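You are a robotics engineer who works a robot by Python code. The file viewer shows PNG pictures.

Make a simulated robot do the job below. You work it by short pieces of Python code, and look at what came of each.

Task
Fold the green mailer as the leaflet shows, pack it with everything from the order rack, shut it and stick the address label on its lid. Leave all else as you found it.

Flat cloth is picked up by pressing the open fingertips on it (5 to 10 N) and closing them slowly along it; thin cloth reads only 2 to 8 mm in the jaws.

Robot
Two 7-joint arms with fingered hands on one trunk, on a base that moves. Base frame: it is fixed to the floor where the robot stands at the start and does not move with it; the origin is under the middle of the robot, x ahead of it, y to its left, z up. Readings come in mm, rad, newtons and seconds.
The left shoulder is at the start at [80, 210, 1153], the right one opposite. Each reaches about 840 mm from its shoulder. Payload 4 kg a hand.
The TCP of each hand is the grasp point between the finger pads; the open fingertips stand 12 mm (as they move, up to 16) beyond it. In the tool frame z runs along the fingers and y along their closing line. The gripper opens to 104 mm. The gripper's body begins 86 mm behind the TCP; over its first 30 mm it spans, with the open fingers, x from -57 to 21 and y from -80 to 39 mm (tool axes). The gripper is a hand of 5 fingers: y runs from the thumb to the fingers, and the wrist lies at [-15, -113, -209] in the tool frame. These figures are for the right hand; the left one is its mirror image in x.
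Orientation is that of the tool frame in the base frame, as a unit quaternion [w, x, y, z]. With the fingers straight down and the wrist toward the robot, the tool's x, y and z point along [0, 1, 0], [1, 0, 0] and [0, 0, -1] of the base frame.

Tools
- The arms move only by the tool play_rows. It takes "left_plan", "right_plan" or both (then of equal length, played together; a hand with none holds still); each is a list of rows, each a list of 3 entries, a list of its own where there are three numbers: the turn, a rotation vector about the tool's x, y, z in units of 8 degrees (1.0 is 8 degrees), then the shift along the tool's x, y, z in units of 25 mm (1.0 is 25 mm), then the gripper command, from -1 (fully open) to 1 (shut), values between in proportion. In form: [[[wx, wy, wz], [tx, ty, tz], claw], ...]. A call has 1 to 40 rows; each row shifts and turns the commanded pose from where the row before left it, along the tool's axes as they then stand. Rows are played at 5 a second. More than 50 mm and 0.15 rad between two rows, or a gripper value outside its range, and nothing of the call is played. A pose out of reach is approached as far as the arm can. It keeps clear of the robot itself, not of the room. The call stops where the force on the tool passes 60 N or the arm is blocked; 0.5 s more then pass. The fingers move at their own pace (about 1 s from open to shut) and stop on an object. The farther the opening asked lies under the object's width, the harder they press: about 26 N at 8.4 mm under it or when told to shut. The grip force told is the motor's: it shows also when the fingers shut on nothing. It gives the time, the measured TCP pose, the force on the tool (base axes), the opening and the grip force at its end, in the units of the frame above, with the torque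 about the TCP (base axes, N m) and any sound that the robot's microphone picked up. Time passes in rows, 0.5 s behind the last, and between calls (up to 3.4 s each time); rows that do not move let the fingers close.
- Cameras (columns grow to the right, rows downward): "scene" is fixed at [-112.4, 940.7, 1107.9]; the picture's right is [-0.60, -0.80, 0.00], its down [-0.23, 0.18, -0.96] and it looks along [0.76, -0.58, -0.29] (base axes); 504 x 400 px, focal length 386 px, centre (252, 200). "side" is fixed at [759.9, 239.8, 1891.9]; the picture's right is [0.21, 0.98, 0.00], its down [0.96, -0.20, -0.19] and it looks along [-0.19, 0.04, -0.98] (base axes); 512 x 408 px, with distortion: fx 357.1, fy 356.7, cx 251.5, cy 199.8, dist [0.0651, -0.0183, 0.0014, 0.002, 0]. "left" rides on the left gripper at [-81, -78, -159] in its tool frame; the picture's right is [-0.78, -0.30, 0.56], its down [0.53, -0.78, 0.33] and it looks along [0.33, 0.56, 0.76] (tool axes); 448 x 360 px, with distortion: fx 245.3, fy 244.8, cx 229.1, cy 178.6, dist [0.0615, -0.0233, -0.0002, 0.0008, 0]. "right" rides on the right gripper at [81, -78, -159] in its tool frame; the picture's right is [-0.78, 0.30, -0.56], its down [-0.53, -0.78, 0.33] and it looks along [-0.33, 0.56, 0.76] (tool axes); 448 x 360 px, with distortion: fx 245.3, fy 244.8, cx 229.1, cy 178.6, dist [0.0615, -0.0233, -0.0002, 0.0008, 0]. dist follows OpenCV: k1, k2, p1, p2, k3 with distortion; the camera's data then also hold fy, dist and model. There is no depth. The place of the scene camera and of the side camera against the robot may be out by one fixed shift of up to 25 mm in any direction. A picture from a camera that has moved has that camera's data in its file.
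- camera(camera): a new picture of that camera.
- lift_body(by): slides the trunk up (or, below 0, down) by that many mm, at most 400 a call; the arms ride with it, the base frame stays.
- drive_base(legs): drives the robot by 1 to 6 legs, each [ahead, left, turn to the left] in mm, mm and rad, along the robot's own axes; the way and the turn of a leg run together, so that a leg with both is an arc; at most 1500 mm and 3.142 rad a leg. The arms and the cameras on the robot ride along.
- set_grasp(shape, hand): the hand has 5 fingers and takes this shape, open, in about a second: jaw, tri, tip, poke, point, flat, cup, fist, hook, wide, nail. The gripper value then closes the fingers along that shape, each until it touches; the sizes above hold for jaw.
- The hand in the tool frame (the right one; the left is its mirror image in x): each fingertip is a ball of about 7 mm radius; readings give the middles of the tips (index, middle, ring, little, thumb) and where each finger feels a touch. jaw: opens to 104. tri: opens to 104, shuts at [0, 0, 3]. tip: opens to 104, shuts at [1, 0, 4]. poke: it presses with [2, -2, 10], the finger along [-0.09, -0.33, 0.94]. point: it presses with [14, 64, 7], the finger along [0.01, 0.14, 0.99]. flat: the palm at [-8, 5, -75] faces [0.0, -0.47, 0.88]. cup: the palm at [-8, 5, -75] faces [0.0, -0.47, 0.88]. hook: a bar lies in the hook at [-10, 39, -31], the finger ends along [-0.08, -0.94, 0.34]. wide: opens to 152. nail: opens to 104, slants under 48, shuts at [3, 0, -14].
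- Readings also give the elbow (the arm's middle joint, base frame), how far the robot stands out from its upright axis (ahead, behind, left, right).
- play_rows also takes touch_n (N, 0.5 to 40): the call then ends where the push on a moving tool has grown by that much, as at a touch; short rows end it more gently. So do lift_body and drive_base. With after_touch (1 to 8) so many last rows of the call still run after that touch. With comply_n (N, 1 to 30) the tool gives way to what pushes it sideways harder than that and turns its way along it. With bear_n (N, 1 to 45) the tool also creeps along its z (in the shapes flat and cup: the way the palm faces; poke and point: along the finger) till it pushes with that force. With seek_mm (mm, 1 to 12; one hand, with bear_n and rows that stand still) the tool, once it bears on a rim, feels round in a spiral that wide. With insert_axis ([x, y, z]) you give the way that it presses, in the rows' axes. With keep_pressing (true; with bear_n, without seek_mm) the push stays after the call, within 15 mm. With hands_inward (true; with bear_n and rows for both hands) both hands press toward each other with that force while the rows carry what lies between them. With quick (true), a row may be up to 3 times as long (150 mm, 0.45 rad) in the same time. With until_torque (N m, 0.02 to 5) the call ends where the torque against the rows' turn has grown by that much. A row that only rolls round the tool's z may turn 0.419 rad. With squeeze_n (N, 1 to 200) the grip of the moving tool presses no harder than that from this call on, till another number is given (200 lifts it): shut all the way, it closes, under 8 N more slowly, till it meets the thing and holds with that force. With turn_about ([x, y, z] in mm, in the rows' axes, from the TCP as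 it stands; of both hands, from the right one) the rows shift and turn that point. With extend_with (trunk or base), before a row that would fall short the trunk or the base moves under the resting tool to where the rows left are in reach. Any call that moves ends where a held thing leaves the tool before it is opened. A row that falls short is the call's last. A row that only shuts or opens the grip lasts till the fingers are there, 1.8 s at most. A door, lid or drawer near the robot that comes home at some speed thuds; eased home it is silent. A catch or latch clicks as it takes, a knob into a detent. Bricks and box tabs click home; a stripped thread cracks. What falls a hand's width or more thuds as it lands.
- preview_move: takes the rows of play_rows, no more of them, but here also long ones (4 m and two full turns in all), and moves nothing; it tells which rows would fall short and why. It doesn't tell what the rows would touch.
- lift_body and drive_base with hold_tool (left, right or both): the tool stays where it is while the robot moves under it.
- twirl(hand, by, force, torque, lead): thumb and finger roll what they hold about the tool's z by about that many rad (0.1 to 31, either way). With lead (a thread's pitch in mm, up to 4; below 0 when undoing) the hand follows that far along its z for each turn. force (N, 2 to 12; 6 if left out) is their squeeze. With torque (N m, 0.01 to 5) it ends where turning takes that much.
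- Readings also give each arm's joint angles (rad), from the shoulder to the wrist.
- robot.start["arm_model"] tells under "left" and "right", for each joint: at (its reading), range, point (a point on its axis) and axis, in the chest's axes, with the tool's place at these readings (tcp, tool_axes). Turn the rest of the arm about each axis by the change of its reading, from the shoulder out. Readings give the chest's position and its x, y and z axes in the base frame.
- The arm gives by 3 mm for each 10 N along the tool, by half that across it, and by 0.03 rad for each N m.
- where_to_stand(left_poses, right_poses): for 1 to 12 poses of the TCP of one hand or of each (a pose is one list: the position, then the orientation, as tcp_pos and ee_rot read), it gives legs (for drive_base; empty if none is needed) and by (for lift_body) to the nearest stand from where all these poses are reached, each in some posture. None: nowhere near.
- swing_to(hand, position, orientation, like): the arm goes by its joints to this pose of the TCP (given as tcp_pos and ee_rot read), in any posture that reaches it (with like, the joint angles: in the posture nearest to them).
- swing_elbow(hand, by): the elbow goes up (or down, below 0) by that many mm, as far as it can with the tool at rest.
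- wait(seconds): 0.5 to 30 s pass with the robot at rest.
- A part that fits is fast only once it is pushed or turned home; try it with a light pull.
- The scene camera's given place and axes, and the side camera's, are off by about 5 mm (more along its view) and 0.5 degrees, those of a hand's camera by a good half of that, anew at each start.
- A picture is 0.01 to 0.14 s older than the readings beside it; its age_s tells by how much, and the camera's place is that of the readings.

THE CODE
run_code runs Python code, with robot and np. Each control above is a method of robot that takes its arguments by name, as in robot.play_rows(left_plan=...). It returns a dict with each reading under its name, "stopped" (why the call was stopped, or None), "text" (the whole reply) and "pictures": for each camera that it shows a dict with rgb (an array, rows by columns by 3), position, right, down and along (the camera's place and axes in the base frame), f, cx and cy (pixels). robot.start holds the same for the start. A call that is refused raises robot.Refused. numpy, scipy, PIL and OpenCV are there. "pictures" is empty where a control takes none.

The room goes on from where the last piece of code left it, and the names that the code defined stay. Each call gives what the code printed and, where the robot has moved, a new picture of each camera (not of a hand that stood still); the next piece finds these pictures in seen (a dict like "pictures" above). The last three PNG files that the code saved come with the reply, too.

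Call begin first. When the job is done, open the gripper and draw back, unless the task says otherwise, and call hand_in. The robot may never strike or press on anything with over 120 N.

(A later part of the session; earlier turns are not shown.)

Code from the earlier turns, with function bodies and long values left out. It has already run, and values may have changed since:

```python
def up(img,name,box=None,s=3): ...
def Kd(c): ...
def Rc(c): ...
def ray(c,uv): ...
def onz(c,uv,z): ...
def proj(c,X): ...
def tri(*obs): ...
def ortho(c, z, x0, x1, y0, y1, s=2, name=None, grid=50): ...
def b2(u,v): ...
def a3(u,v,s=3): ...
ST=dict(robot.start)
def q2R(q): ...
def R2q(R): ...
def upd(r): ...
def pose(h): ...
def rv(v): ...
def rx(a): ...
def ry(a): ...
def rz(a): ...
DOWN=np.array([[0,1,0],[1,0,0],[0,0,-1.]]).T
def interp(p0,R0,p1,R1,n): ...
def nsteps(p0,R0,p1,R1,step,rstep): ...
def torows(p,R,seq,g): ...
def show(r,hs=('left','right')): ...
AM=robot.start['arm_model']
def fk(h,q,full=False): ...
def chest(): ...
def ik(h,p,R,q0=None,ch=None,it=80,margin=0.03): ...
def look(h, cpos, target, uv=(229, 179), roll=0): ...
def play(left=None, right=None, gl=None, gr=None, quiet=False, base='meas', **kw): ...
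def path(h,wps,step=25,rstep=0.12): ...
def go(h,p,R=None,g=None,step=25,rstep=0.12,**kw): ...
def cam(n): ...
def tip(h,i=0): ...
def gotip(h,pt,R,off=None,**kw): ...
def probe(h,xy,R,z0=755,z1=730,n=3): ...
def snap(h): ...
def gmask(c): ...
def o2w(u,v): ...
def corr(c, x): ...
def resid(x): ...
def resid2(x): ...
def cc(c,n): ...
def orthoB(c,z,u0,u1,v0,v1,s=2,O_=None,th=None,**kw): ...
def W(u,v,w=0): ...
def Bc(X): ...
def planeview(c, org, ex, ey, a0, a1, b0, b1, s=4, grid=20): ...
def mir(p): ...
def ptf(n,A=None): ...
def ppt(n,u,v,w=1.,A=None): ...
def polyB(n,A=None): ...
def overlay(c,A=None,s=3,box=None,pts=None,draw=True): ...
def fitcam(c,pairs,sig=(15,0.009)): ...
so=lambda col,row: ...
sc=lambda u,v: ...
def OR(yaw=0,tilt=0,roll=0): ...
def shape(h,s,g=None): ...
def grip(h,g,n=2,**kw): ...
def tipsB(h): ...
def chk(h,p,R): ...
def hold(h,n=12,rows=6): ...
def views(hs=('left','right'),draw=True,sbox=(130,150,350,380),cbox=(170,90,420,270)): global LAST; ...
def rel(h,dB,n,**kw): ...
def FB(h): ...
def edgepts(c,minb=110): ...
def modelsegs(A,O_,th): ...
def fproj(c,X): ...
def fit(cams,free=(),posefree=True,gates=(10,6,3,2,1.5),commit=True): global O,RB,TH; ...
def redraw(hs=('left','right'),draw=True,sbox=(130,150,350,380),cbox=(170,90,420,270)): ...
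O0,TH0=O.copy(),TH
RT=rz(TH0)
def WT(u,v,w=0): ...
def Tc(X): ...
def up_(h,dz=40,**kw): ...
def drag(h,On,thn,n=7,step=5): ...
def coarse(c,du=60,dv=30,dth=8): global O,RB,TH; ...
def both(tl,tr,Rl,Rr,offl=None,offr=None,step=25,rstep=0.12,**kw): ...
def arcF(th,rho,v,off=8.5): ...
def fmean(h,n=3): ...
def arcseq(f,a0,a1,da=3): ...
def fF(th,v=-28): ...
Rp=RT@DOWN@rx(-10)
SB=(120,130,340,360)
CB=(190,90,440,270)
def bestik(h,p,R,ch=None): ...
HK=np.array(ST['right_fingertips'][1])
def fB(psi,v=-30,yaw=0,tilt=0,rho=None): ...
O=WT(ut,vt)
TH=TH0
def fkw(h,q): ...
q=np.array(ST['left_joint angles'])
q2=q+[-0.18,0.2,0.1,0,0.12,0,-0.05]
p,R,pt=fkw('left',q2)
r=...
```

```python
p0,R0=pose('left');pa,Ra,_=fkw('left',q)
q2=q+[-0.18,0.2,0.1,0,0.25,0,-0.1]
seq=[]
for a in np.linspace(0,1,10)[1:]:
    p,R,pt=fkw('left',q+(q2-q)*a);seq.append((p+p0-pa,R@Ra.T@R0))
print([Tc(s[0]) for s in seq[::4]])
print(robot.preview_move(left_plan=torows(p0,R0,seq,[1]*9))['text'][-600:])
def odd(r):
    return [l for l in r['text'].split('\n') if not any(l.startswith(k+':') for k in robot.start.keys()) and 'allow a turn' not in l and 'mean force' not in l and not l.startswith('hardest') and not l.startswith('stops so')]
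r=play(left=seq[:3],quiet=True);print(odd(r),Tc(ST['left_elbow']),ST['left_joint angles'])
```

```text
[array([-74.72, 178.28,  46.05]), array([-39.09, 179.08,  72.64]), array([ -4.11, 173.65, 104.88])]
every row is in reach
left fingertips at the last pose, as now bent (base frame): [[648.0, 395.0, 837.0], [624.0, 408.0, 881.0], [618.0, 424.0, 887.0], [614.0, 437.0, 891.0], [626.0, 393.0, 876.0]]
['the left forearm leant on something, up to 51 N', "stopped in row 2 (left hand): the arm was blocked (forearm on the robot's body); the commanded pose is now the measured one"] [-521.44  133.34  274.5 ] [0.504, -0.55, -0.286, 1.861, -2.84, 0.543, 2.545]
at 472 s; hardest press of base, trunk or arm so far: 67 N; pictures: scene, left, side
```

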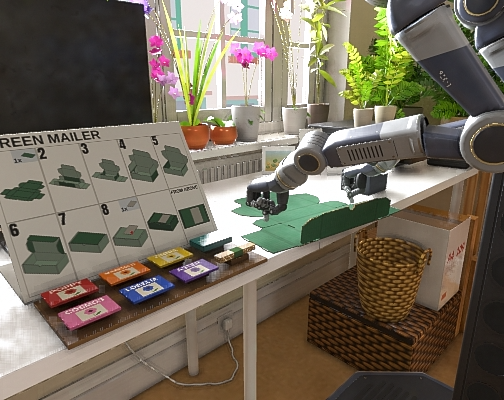

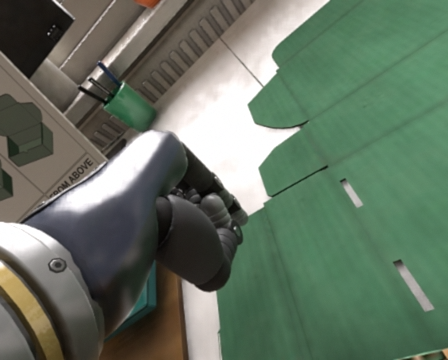

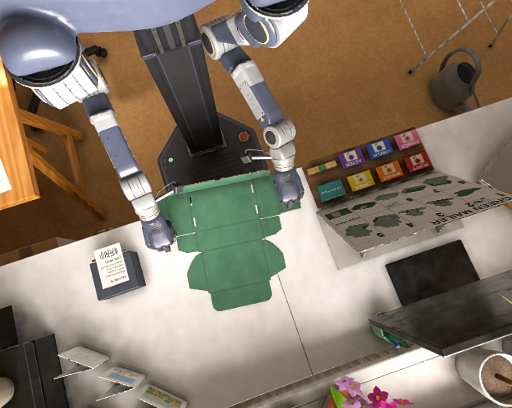

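```python
q=np.array(ST['left_joint angles']);P_,RR,ax,pt=fk('left',q,True)
J=np.r_[np.cross(ax,P_-pt).T,ax.T];n=np.linalg.svd(J)[2][-1]
Je=np.array([np.cross(ax[i],pt[3]-pt[i]) if i<3 else np.zeros(3) for i in range(7)]).T
if (Je@n)[1]<0:n=-n
print('null',n,'elbow',Je@n)
print('axis5',ax[4],'tcp per j5',np.cross(ax[4],P_-pt[4]),'elbow/j',Je[:,:3].T,'tcp/j',J[:3].T)
```

```text
null [-0.64  0.1   0.28  0.   -0.29 -0.1   0.64] elbow [-27.53 104.32 -16.13]
axis5 [-0.95 -0.21  0.23] tcp per j5 [  45.09 -134.98   59.17] elbow/j [[  78.66 -154.25    0.13]
 [ 215.52  118.7  -172.57]
 [   5.03  -19.09    2.95]] tcp/j [[  38.24  287.12    0.17]
 [ 418.11  230.8   233.95]
 [ -87.88  463.6   -90.03]
 [ 215.3   123.66  432.81]
 [  45.09 -134.98   59.17]
 [-165.74 -119.29 -122.94]
 [   6.9   -35.98   11.4 ]]
at 472 s; hardest press of base, trunk or arm so far: 67 N; pictures: none, as the robot has not moved
```

```python
def jrows(h,dq,n):
    q=np.array(ST[h+'_joint angles']);p0,R0=pose(h);pa,Ra,_=fkw(h,q);seq=[]
    for a in np.linspace(0,1,n+1)[1:]:
        p,R,pt=fkw(h,q+np.array(dq)*a);seq.append((p+p0-pa,R@Ra.T@R0))
    return seq
seq=jrows('left',[-0.03,0.07,0.08,0,0.34,0,0],3);print([Tc(s[0]) for s in seq])
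r=play(left=seq,quiet=True);print(odd(r),Tc(ST['left_elbow']),ST['left_joint angles'],Tc(pose('left')[0]))
```

```text
[array([-64.93, 175.39,  54.45]), array([-52.29, 175.86,  66.89]), array([-39.55, 177.03,  81.09])]
['the left forearm leant on something, up to 35 N', "stopped in row 2 (left hand): the arm was blocked (forearm on the robot's body); the commanded pose is now the measured one"] [-519.4   133.49  276.8 ] [0.504, -0.548, -0.29, 1.861, -2.834, 0.546, 2.539] [-77.68 173.96  46.  ]
at 473 s; hardest press of base, trunk or arm so far: 67 N; pictures: scene, side
```

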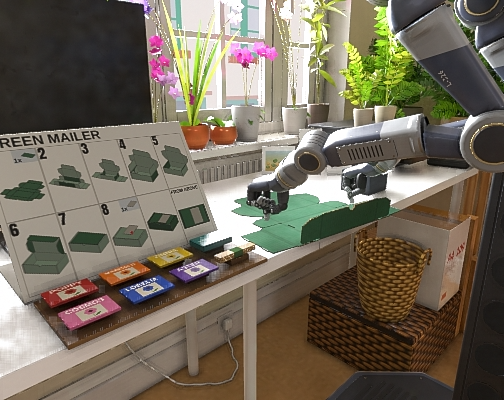

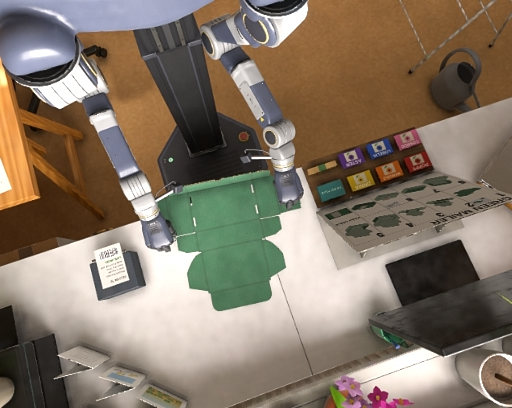

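```python
for i in range(4):
    seq=jrows('left',[-0.05,0.1,0.03,0,0.2,0,0],2)
    r=play(left=seq,quiet=True);print(odd(r),Tc(ST['left_elbow']),ST['left_joint angles'],Tc(pose('left')[0]))
    if not r['stopped']: break
```

```text
['the left forearm leant on something, up to 38 N', "stopped in row 2 (left hand): the arm was blocked (forearm on the robot's body); the commanded pose is now the measured one"] [-515.68  133.44  276.7 ] [0.511, -0.543, -0.295, 1.864, -2.831, 0.557, 2.534] [-74.75 174.01  46.4 ]
['the left forearm leant on something, up to 39 N'] [-497.35  141.57  260.9 ] [0.539, -0.459, -0.311, 1.862, -2.62, 0.567, 2.484] [-32.38 163.77  82.7 ]
at 475 s; hardest press of base, trunk or arm so far: 67 N; pictures: scene, left, side
```

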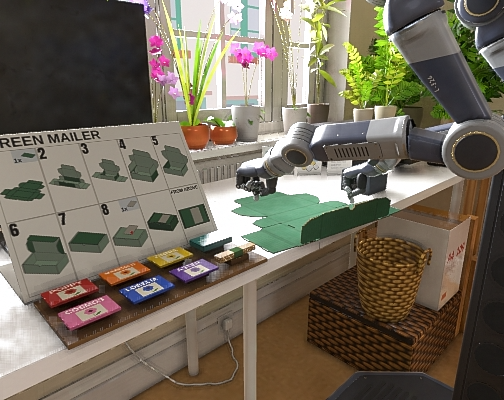

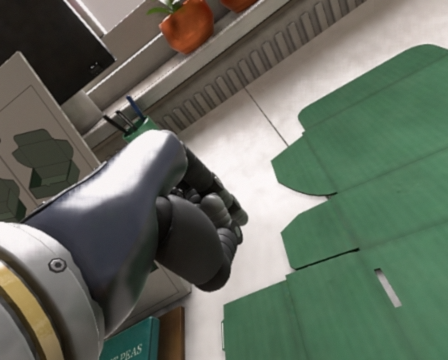

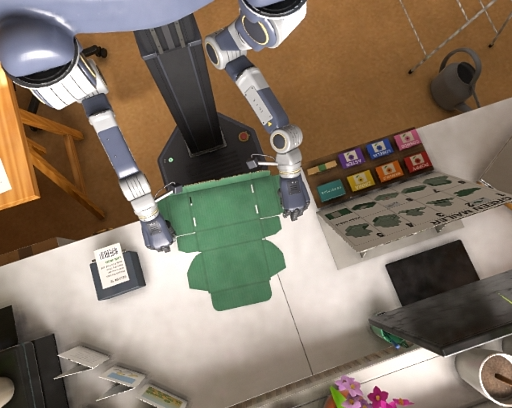

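```python
r=upd(robot.wait(seconds=0.5));print(odd(r))
if not any('leant' in l for l in odd(r)):
    r=rel('right',[6,0,40],4);print(odd(r),ST['right_fingertips'])
    r=upd(robot.lift_body(by=130));print(odd(r),Tc(pose('left')[0]),Tc(pose('right')[0]))
    r=upd(robot.drive_base(legs=[[-100,0,0]]));print(odd(r),Tc(ST['chest position']),Tc(pose('left')[0]),Tc(pose('right')[0]))
```

```text
[]
[] [[5.2, -13.1, -3.9], [-9.0, -4.1, -47.4], [-24.7, -6.6, -55.1], [-36.6, -9.5, -62.1], [16.3, 7.5, -37.8]]
[] [-31.73 164.19 212.6 ] [ -70.56 -197.17  178.4 ]
[] [-546.85    2.66  653.4 ] [-134.11  164.87  213.2 ] [-171.08 -196.11  179.7 ]
at 480 s; hardest press of base, trunk or arm so far: 67 N; pictures: scene, right, left, side
```

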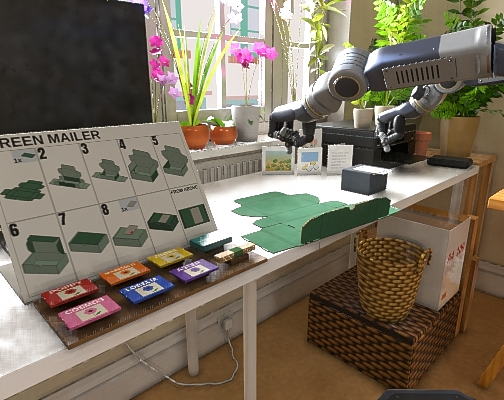

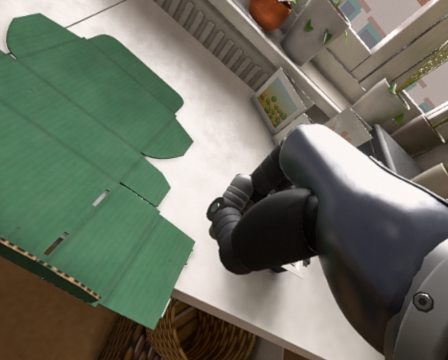

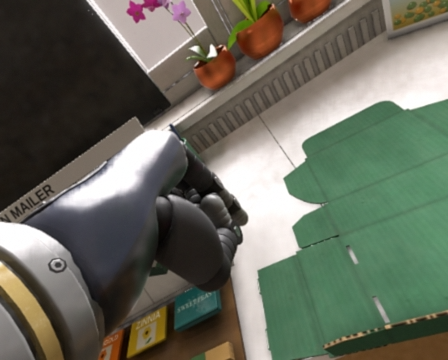

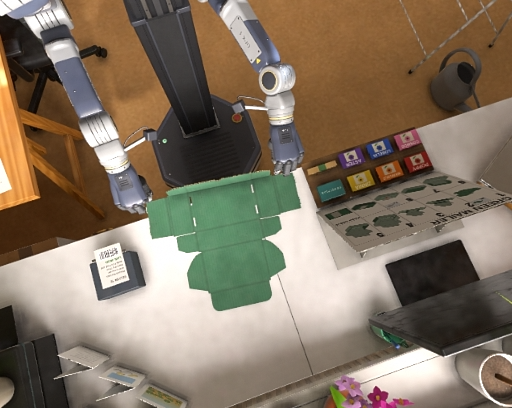

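```python
class Halt(Exception): pass
_upd=upd
def upd(r):
    for k in list(ST):
        if k.endswith('_touch'): del ST[k]
    _upd(r)
    t=r['text']
    if 'leant' in t or 'blocked' in t or 'out of reach' in t or 'bump' in t:
        print('\n'.join(odd(r)));raise Halt()
    snd=[l for l in t.split('\n') if any(w in l.lower() for w in('sound','heard','click','thud','crack'))]
    if snd: print('SOUND',snd)
    return r
def simpath(h,seq,ch=None):
    q=np.array(ST[h+'_joint angles']);rg=np.array(AM[h]['range']);j6=-9;mg=9;er=0
    for p,R in (seq[::2]+[seq[-1]] if len(seq)>6 else seq):
        q,e1,e2=ik(h,p,R,q0=q,ch=ch,it=40,margin=0.01);j6=max(j6,q[5]);mg=min(mg,np.min(np.minimum(q-rg[:,0],rg[:,1]-q)));er=max(er,e1,e2*4)
    return j6,mg,er,q
_play=play
def play(left=None,right=None,nocheck=False,**kw):
    if not nocheck:
        for h,s in(('left',left),('right',right)):
            if s is None: continue
            j6,mg,er,q=simpath(h,list(s))
            if j6>-0.15 or er>2:
                print('PATH CHECK',h,'j6 %.2f margin %.2f err %.1f'%(j6,mg,er),q);raise Halt()
    return _play(left=left,right=right,**kw)
shape('right','jaw')
p=WT(-170,190,210);R=RT@DOWN
ql,e1,e2=ik('left',p,R,q0=[0,0,0,1.7,0,-1.0,0]);print(ql,e1,e2)
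r=upd(robot.swing_to(hand='left',position=p.tolist(),orientation=R2q(R),like=ql.tolist()));print(odd(r),ST['left_joint angles'],Tc(ST['left_elbow']))
shape('right','poke',1);print(ST['right_fingertips'],ST['right_joint angles'])
```

```text
[-0.02 -0.32 -0.02  1.97 -0.03 -1.    0.04] 0.0028254015495471144 0.0005092010843070323
[] [-0.028, -0.33, -0.01, 1.981, -0.03, -1.007, 0.038] [-584.77  218.19  376.8 ]
[[1.7, 1.0, 2.6], [-9.6, -3.7, -46.7], [-25.7, -6.8, -55.3], [-37.4, -9.6, -62.4], [5.8, -3.0, -41.0]] [-0.262, -0.476, 0.161, 1.878, -0.059, -0.593, 0.182]
at 487 s; hardest press of base, trunk or arm so far: 67 N; pictures: scene, left, side
```

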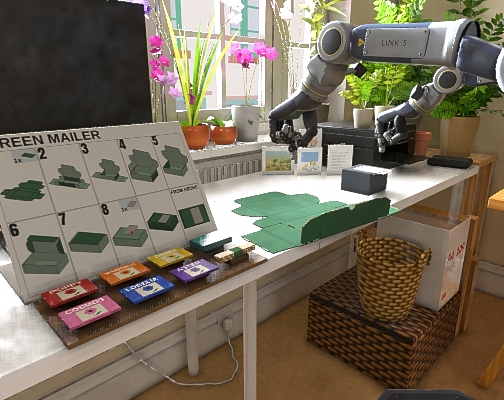

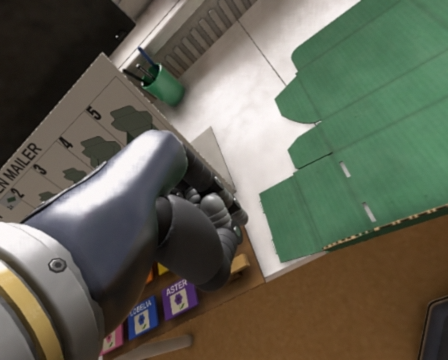

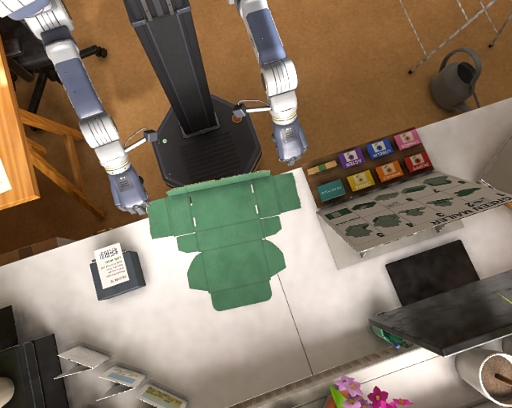

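```python
Os,THs=O.copy(),TH
O=WT(-152,-8);TH=TH0;RB=rz(TH)
tests=[('right',W(336,-50,12)-OR()@HK,OR()),('right',*fB(30,-50)),('right',*fB(70,-50)),('right',*fB(100,-50,20,15)),('right',*fB(145,-50,30,10)),('right',*fB(145,-50,0,0)),('left',W(-55,195,8),OR(-30,5)),('left',W(15,50,12),OR(-80,0)),('left',W(15,200,12),OR(-20,0)),('left',W(70,184,8),OR(0,10))]
for u in(-560,-530,-500):
  for z in(440,480,520):
    ch=(WT(u,0,z),RT);out=[]
    for h,p,R in tests:
        q,e1,e2=ik(h,p,R,q0=[0,0.,-0.1,1.6,0.1,-1.1,-0.1],ch=ch,it=150);rg=np.array(AM[h]['range'])
        out.append('%4.2f/%4.1f'%(np.min(np.minimum(q-rg[:,0],rg[:,1]-q)),q[5]) if e1<1 and e2<.5 else '    -    ')
    print(u,z,' '.join(out))
O,TH=Os,THs;RB=rz(TH)
```

```text
-560 440 0.36/-0.8 0.76/-1.3 0.23/-1.8 0.24/-1.5 0.06/-0.9 0.19/-1.7 0.58/-1.1 0.49/-1.5 0.72/-1.2 0.81/-0.9
-560 480 0.06/-0.6 0.87/-1.1 0.35/-1.7 0.29/-1.3 0.18/-0.8 0.27/-1.5 0.71/-1.0 0.60/-1.4 0.83/-1.1 0.93/-0.7
-560 520     -     0.90/-1.0 0.47/-1.5 0.37/-1.2 0.31/-0.6 0.37/-1.3 0.80/-0.9 0.71/-1.3 0.96/-0.9 1.06/-0.6
-530 440 0.63/-0.9 0.69/-1.3 0.17/-1.8 0.15/-1.6 0.03/-0.7 0.16/-1.7 0.52/-1.1 0.48/-1.5 0.63/-1.2 0.73/-0.8
-530 480 0.46/-0.7 0.81/-1.2 0.30/-1.7 0.21/-1.3 0.14/-0.6 0.25/-1.4 0.65/-1.0 0.59/-1.4 0.75/-1.0 0.85/-0.7
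-530 520 0.19/-0.5 0.92/-1.1 0.43/-1.6 0.29/-1.1 0.17/-0.5 0.35/-1.2 0.69/-0.8 0.70/-1.3 0.88/-0.9 0.96/-0.6
-500 440 0.83/-1.0 0.64/-1.4 0.12/-1.9 0.07/-1.5 0.03/-0.7 0.16/-1.6 0.47/-1.0 0.48/-1.5 0.56/-1.2 0.65/-0.8
-500 480 0.69/-0.8 0.75/-1.3 0.25/-1.8 0.13/-1.3 0.03/-0.5 0.25/-1.3 0.56/-0.9 0.60/-1.4 0.68/-1.0 0.78/-0.7
-500 520 0.51/-0.7 0.87/-1.1 0.39/-1.6 0.22/-1.1 0.03/-0.4 0.28/-1.1 0.58/-0.8 0.70/-1.3 0.81/-0.9 0.86/-0.5
at 487 s; hardest press of base, trunk or arm so far: 67 N; pictures: none, as the robot has not moved
```

```python
both(WT(-120,190,160),WT(-120,-196,160),Rp,Rp,quiet=True)
r=upd(robot.lift_body(by=-182,hold_tool='both'));print(odd(r),Tc(ST['chest position']),ST['left_joint angles'],ST['right_joint angles'])
views(draw=False);fit(list(LAST.values()),('front',));print(Tc(O))
both(W(78,184,100),W(78,-184,100),Rp,Rp,quiet=True)
for h,s in(('left',1),('right',-1)):
    gotip(h,W(78,s*184,18),Rp,quiet=True);gotip(h,W(78,s*184,0),Rp,step=2,touch_n=2,quiet=True);print(tipsB(h)[0],Tc(tip(h)),ST[h+'_force'])
ut=-152;vt=Tc(O)[1]
r=both(WT(ut+62.5+2,vt+184,7),WT(ut+62.5+2,vt-184,7),Rp,Rp,step=4,bear_n=2,quiet=True)
print(Tc(tip('left')),Tc(tip('right')))
both(tip('left')+RT@[8,0,80],tip('right')+RT@[8,0,80],Rp,Rp,quiet=True)
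O=WT(ut,vt);TH=TH0;RB=rz(TH)
views(draw=False);coarse(LAST['side'],16,12,4);fit(list(LAST.values()),('front',));redraw(sbox=SB,cbox=CB);print(Tc(O))
```

```text
[] [-545.26    2.47  471.5 ] [0.002, -0.093, -0.024, 2.224, -0.021, -1.311, 0.023] [-0.271, -0.099, 0.288, 2.222, 0.035, -1.306, -0.002]
fit [540.39 208.94   0.07] {'front': 83.9} rms 0.67 [638, 615, 748, 558]
[-129.61   -1.07    0.  ]
[ 78.24 184.13   8.74] [-29.74 172.29   8.74] [0.7, -0.2, 0.3]
[  79.06 -184.79    6.92] [ -73.41 -194.04    6.92] [0.0, -0.2, 0.1]
[-84.94 181.55   6.34] [ -91.07 -185.42    9.12]
fit [518.74 201.36   6.29] {'front': 82.2} rms 0.56 [525, 527, 684, 437]
[-152.02   -5.96    0.  ]
at 505 s; hardest press of base, trunk or arm so far: 67 N; pictures: scene, right, left, side, a.png, b.png
```

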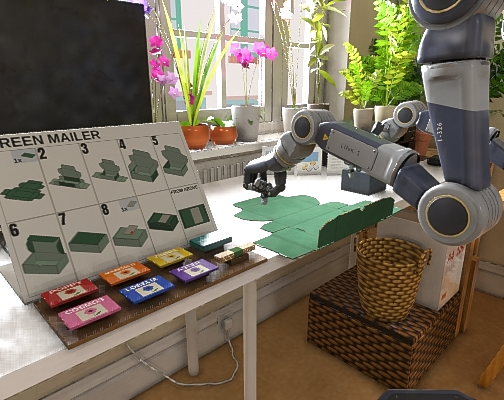

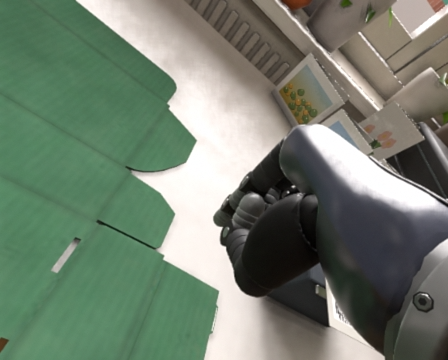

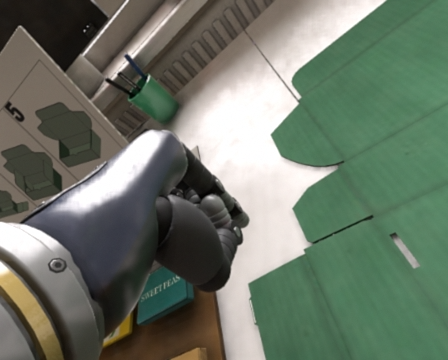

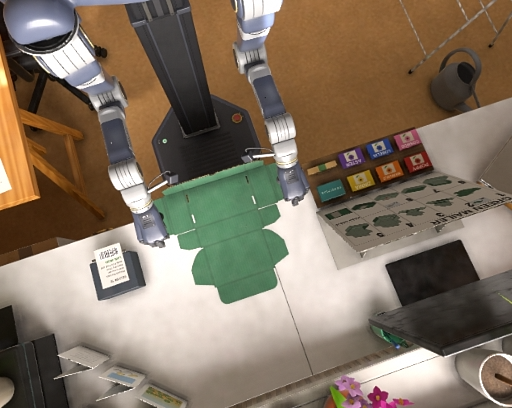

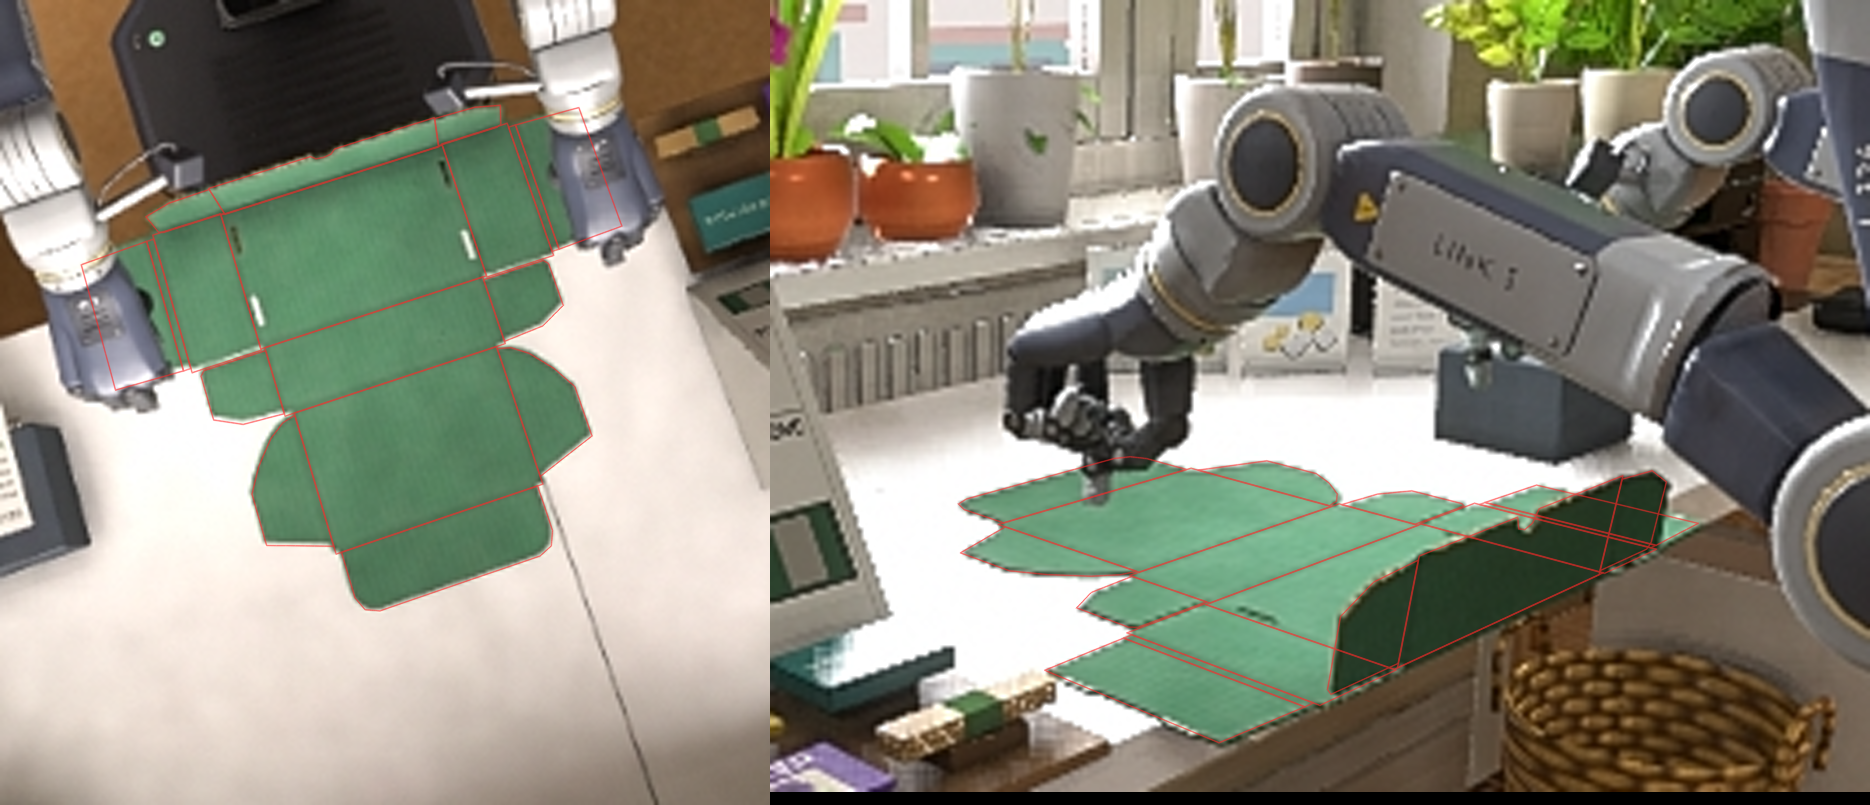

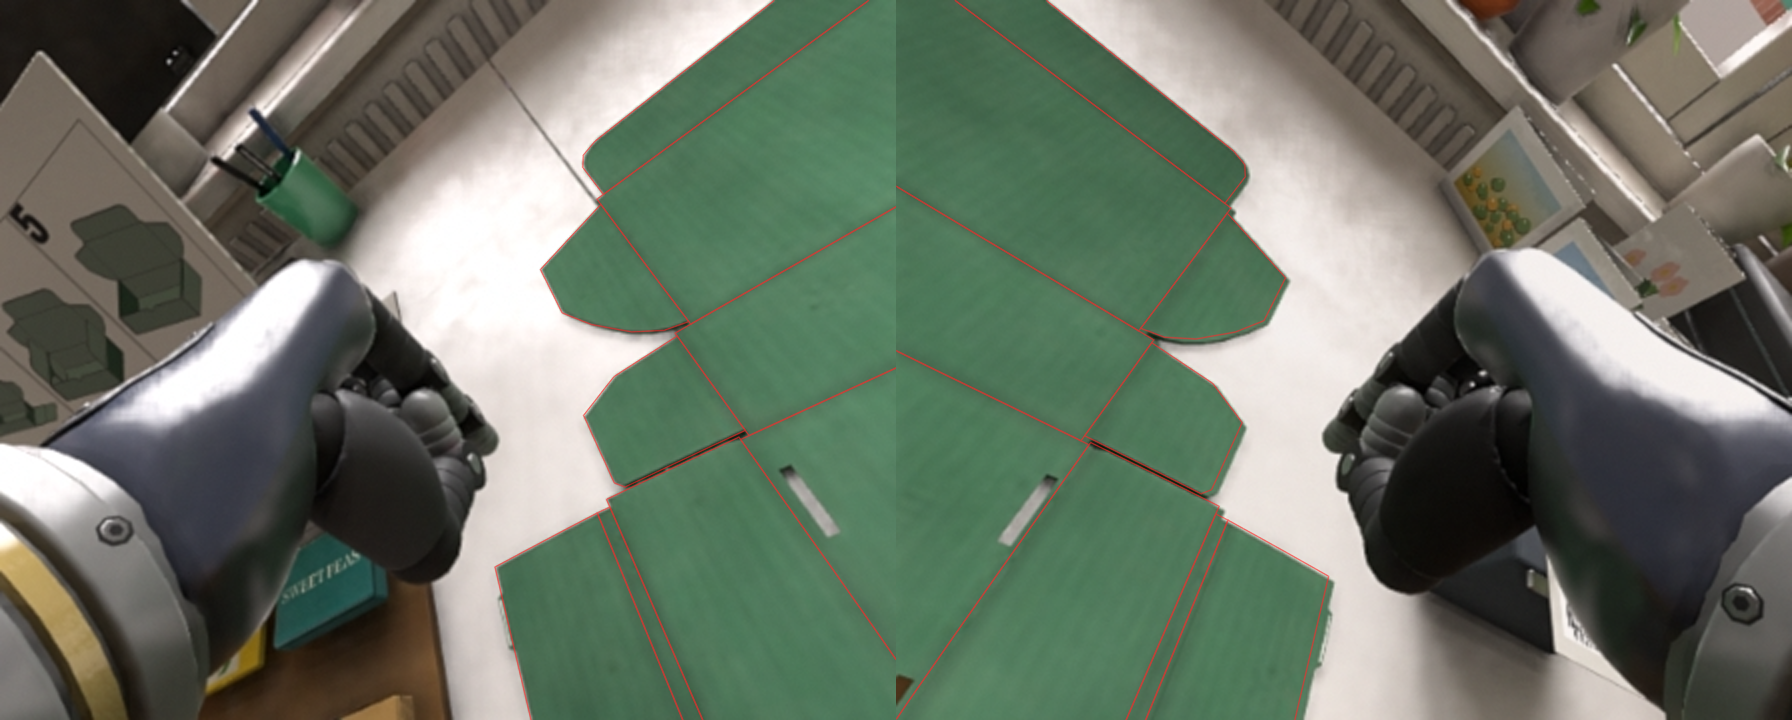

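```python
shape('right','jaw');shape('right','hook');HK=np.array(ST['right_fingertips'][1]);print(HK)
Rq=OR(-30,12)
gotip('left',W(-53,198,100),Rq,quiet=True)
gotip('left',W(-53,198,18),Rq,quiet=True,step=10)
gotip('right',W(336,-45,70),OR(),off=HK,quiet=True)
r=gotip('right',W(336,-45,12),OR(),off=HK,step=6,touch_n=3,quiet=True);print(tipsB('right')[:3],r['stopped'])
for z in(9,7,5):
    r=gotip('left',W(-53,198,z),Rq,step=1,quiet=True);print(tipsB('left')[0],FB('left'))
views(sbox=SB,cbox=CB)
```

```text
[-9.6 39.9 -7.8]
[[326.63 -27.27  18.69]
 [330.6  -44.93  11.22]
 [325.05 -62.77  17.24]] None
[-51.72 200.04   8.94] [ 0.88 -0.2   1.2 ]
[-52.22 198.16   9.2 ] [-0.46  0.35  3.2 ]
[-51.38 198.27   5.05] [-0.6   0.07  3.6 ]
at 521 s; hardest press of base, trunk or arm so far: 67 N; pictures: scene, right, left, side, a.png, b.png
```

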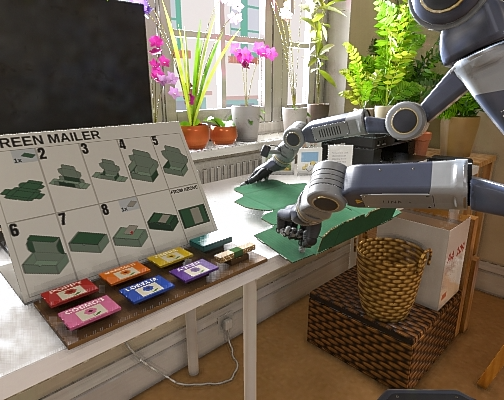

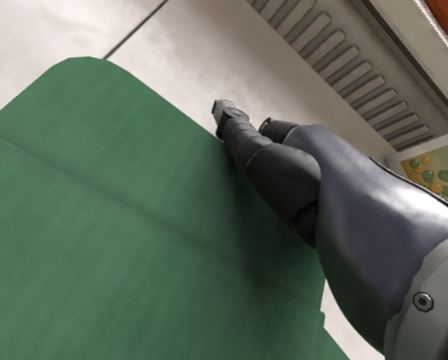

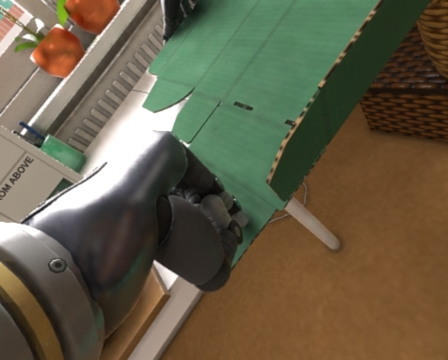

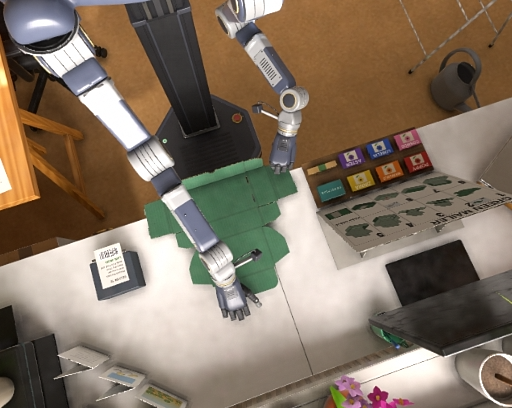

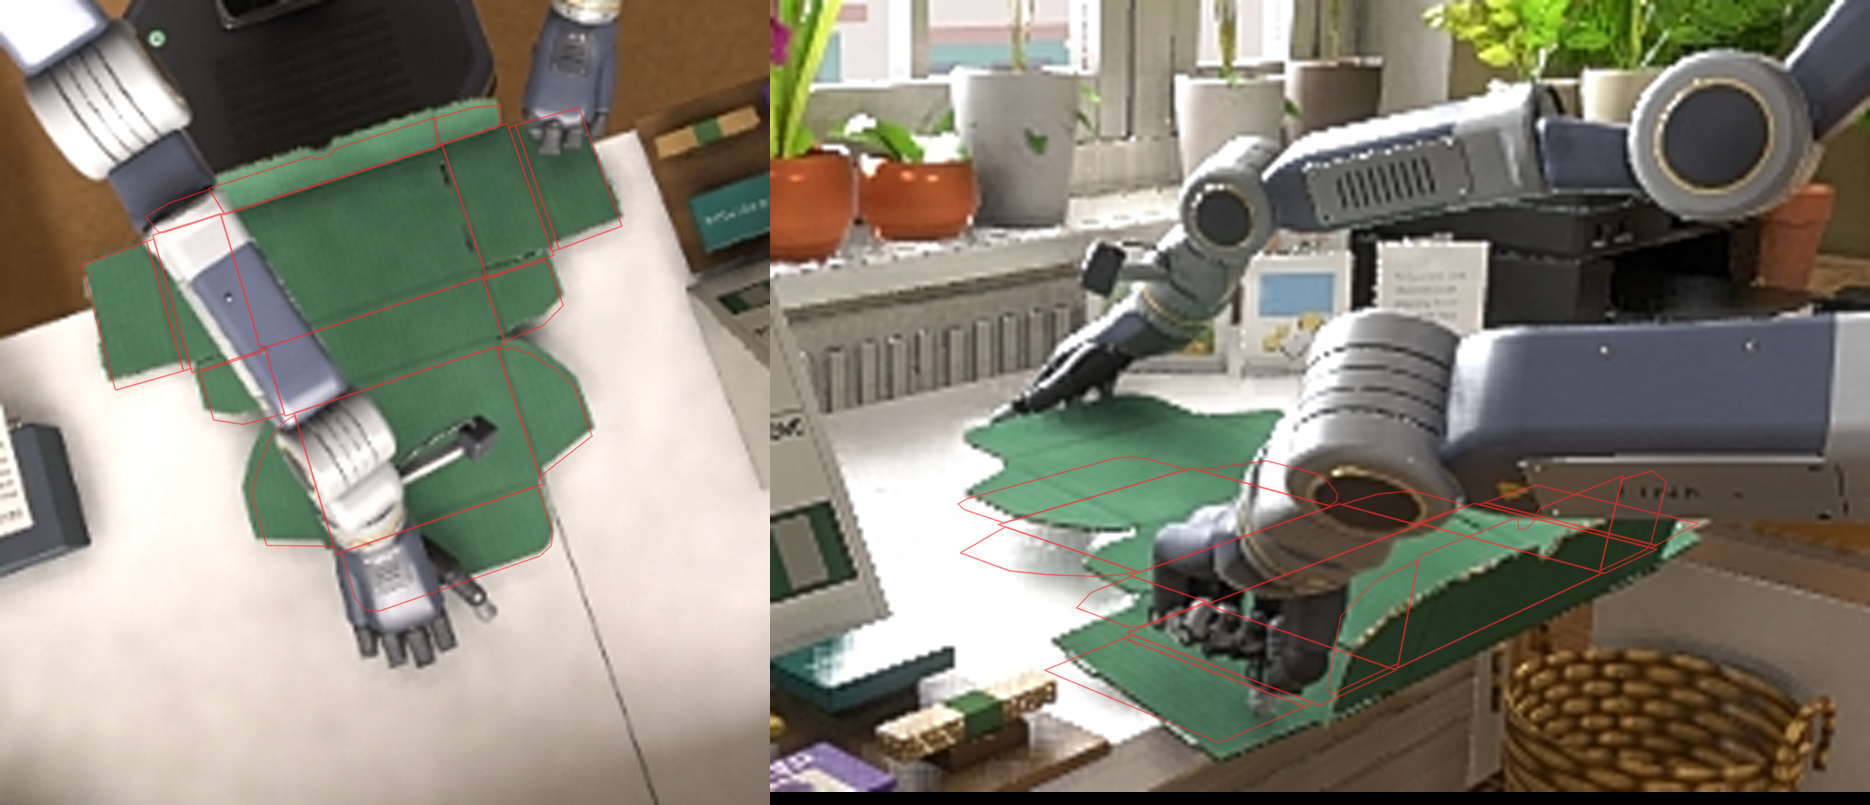

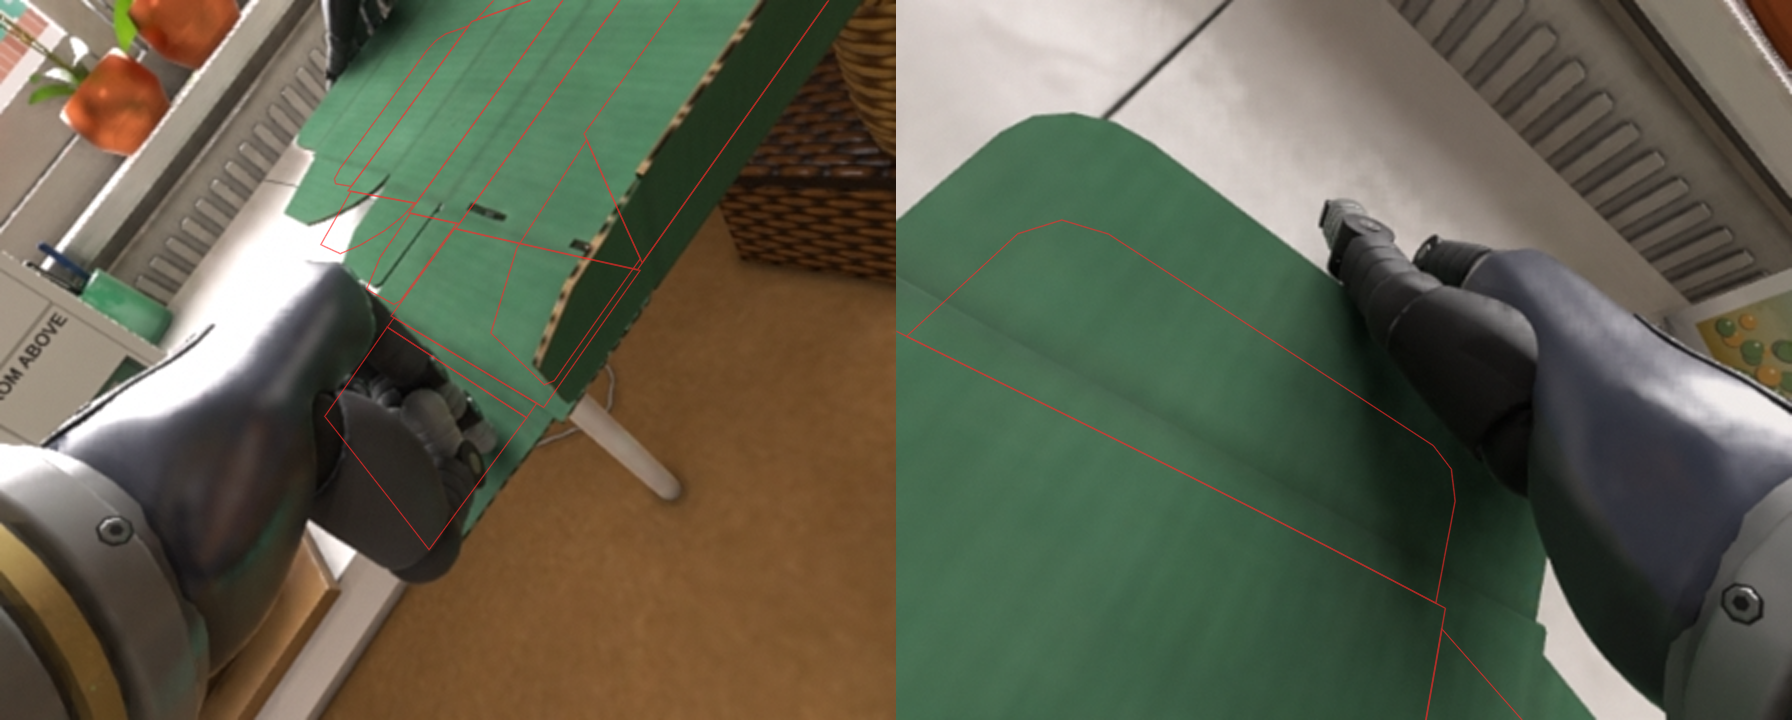

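```python
def onplane(c,uv,axis,val):
    o,v=ray(c,uv);o=Bc(o);v=v@RB;return o+v*(val-o[axis])/v[axis]
e=onplane(LAST['right'],(177,107),0,309);print(e)
zf=e[2]-24
gotip('right',W(331,-45,zf),OR(),off=HK,step=6,quiet=True)
r=gotip('right',W(299,-45,zf),OR(),off=HK,step=4,touch_n=2.5,quiet=True);print(tipsB('right'),r['stopped'],r.get('right_touch'))
gotip('left',W(-53,198,14),Rq,step=1,quiet=True)
gotip('left',W(-53,198,100),Rq,quiet=True)
views(sbox=SB,cbox=CB)
```

```text
[309.    41.04  56.1 ]
[[294.69 -26.39  42.18]
 [298.52 -44.09  34.73]
 [292.91 -61.88  40.83]
 [283.02 -81.48  54.54]
 [311.18  13.33  66.07]] None [None, None, None, [-47.9, 29.6, -39.3], [44.4, 33.4, -42.9]]
at 529 s; hardest press of base, trunk or arm so far: 67 N; pictures: scene, right, left, side, a.png, b.png
```

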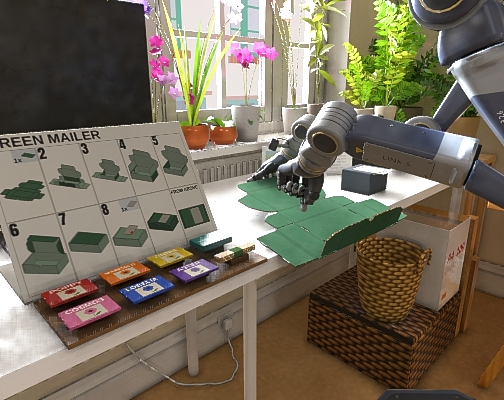

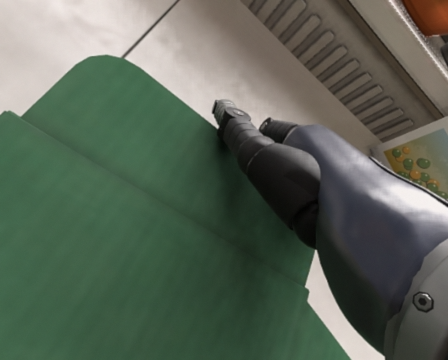

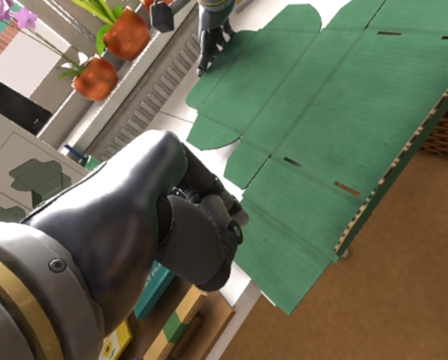

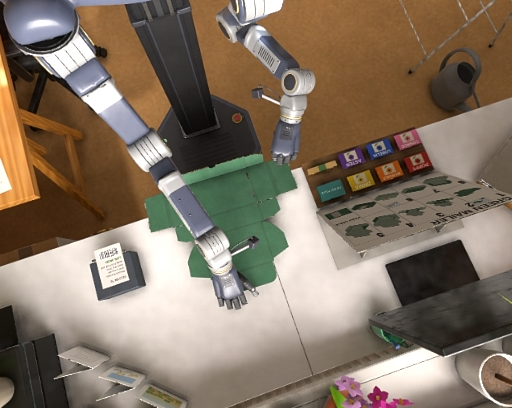

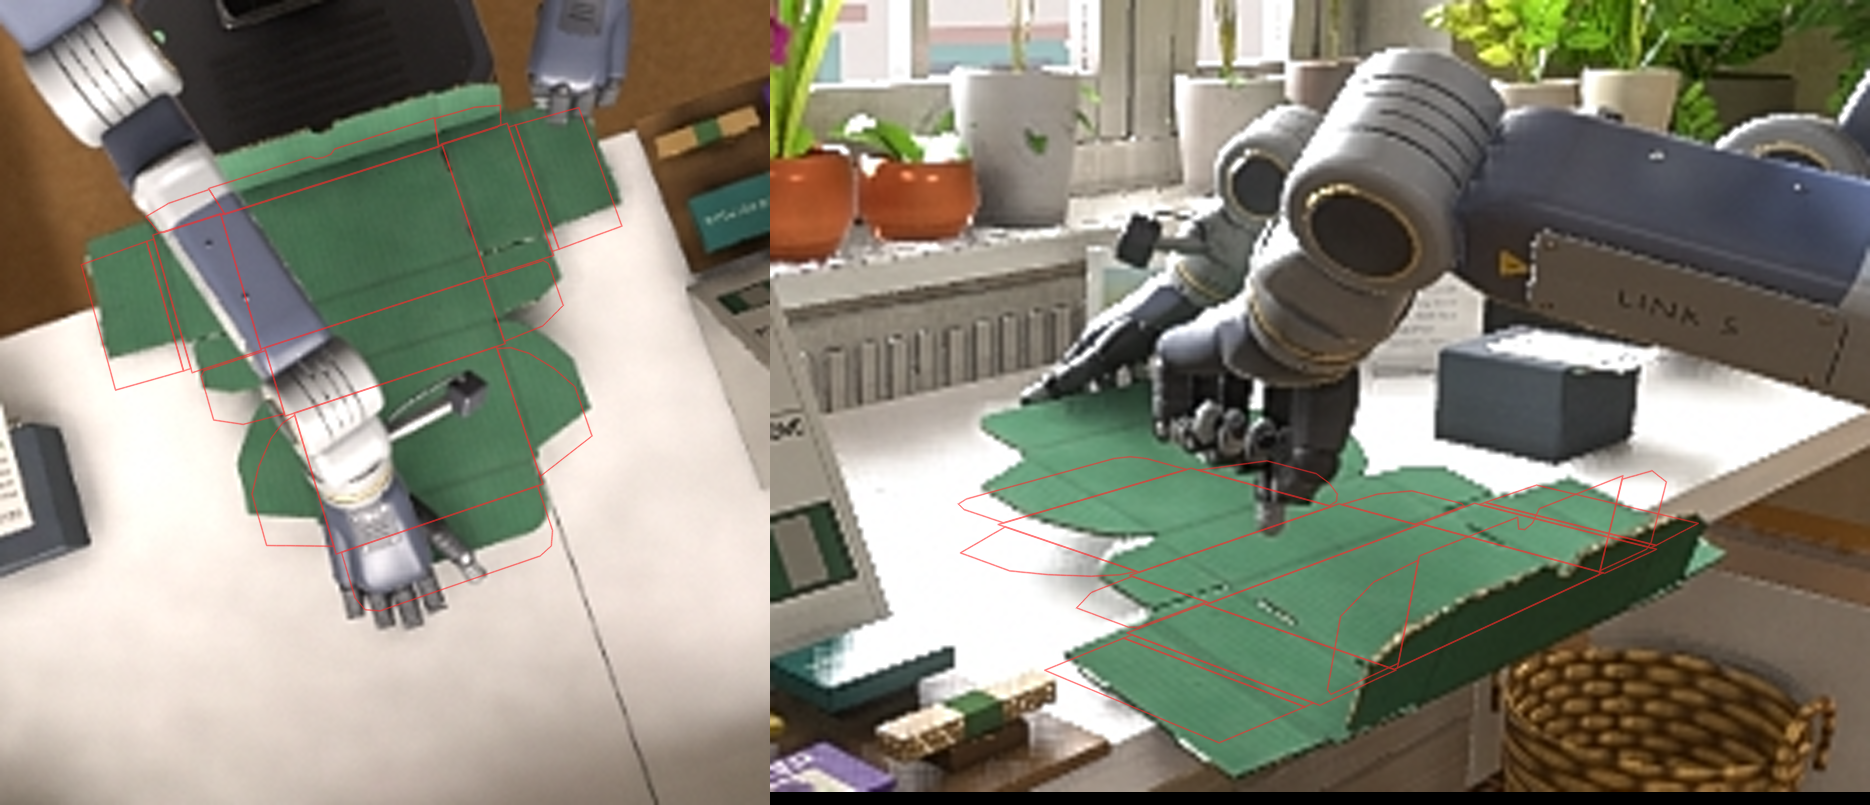

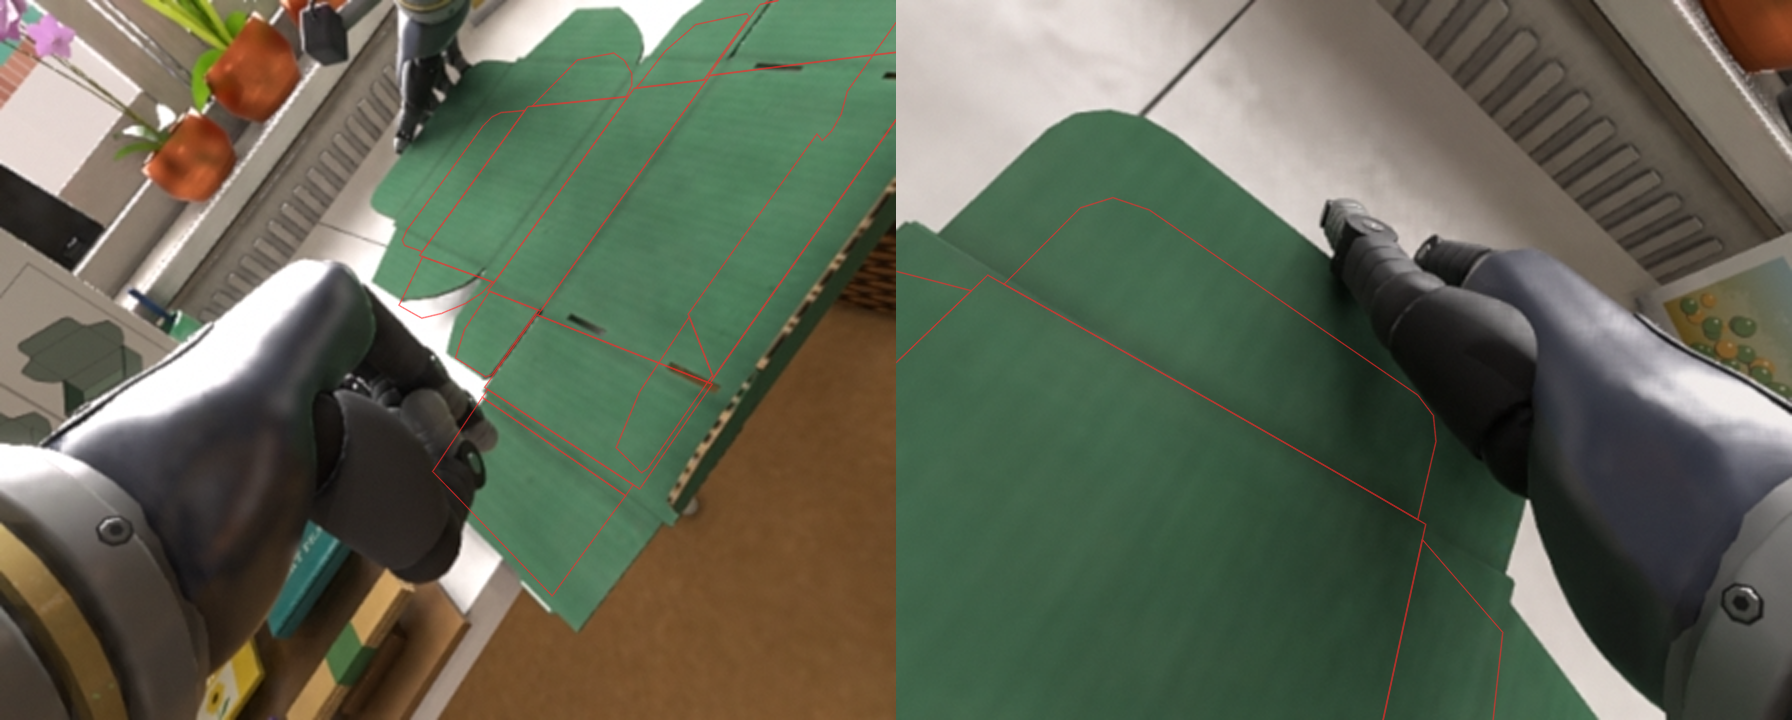

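```python
r=gotip('right',W(334,-45,20),OR(),off=HK,step=3,quiet=True);print(tipsB('right'),r['stopped'],r.get('right_touch'),FB('right'))
views(sbox=SB,cbox=CB)
```

```text
[[322.7  -27.45  29.14]
 [326.7  -45.14  21.76]
 [321.21 -62.96  27.89]
 [312.16 -82.8   42.53]
 [338.18  13.58  53.36]] None None [ 0.39 -0.14  0.3 ]
at 531 s; hardest press of base, trunk or arm so far: 67 N; pictures: scene, right, side, a.png, b.png
```

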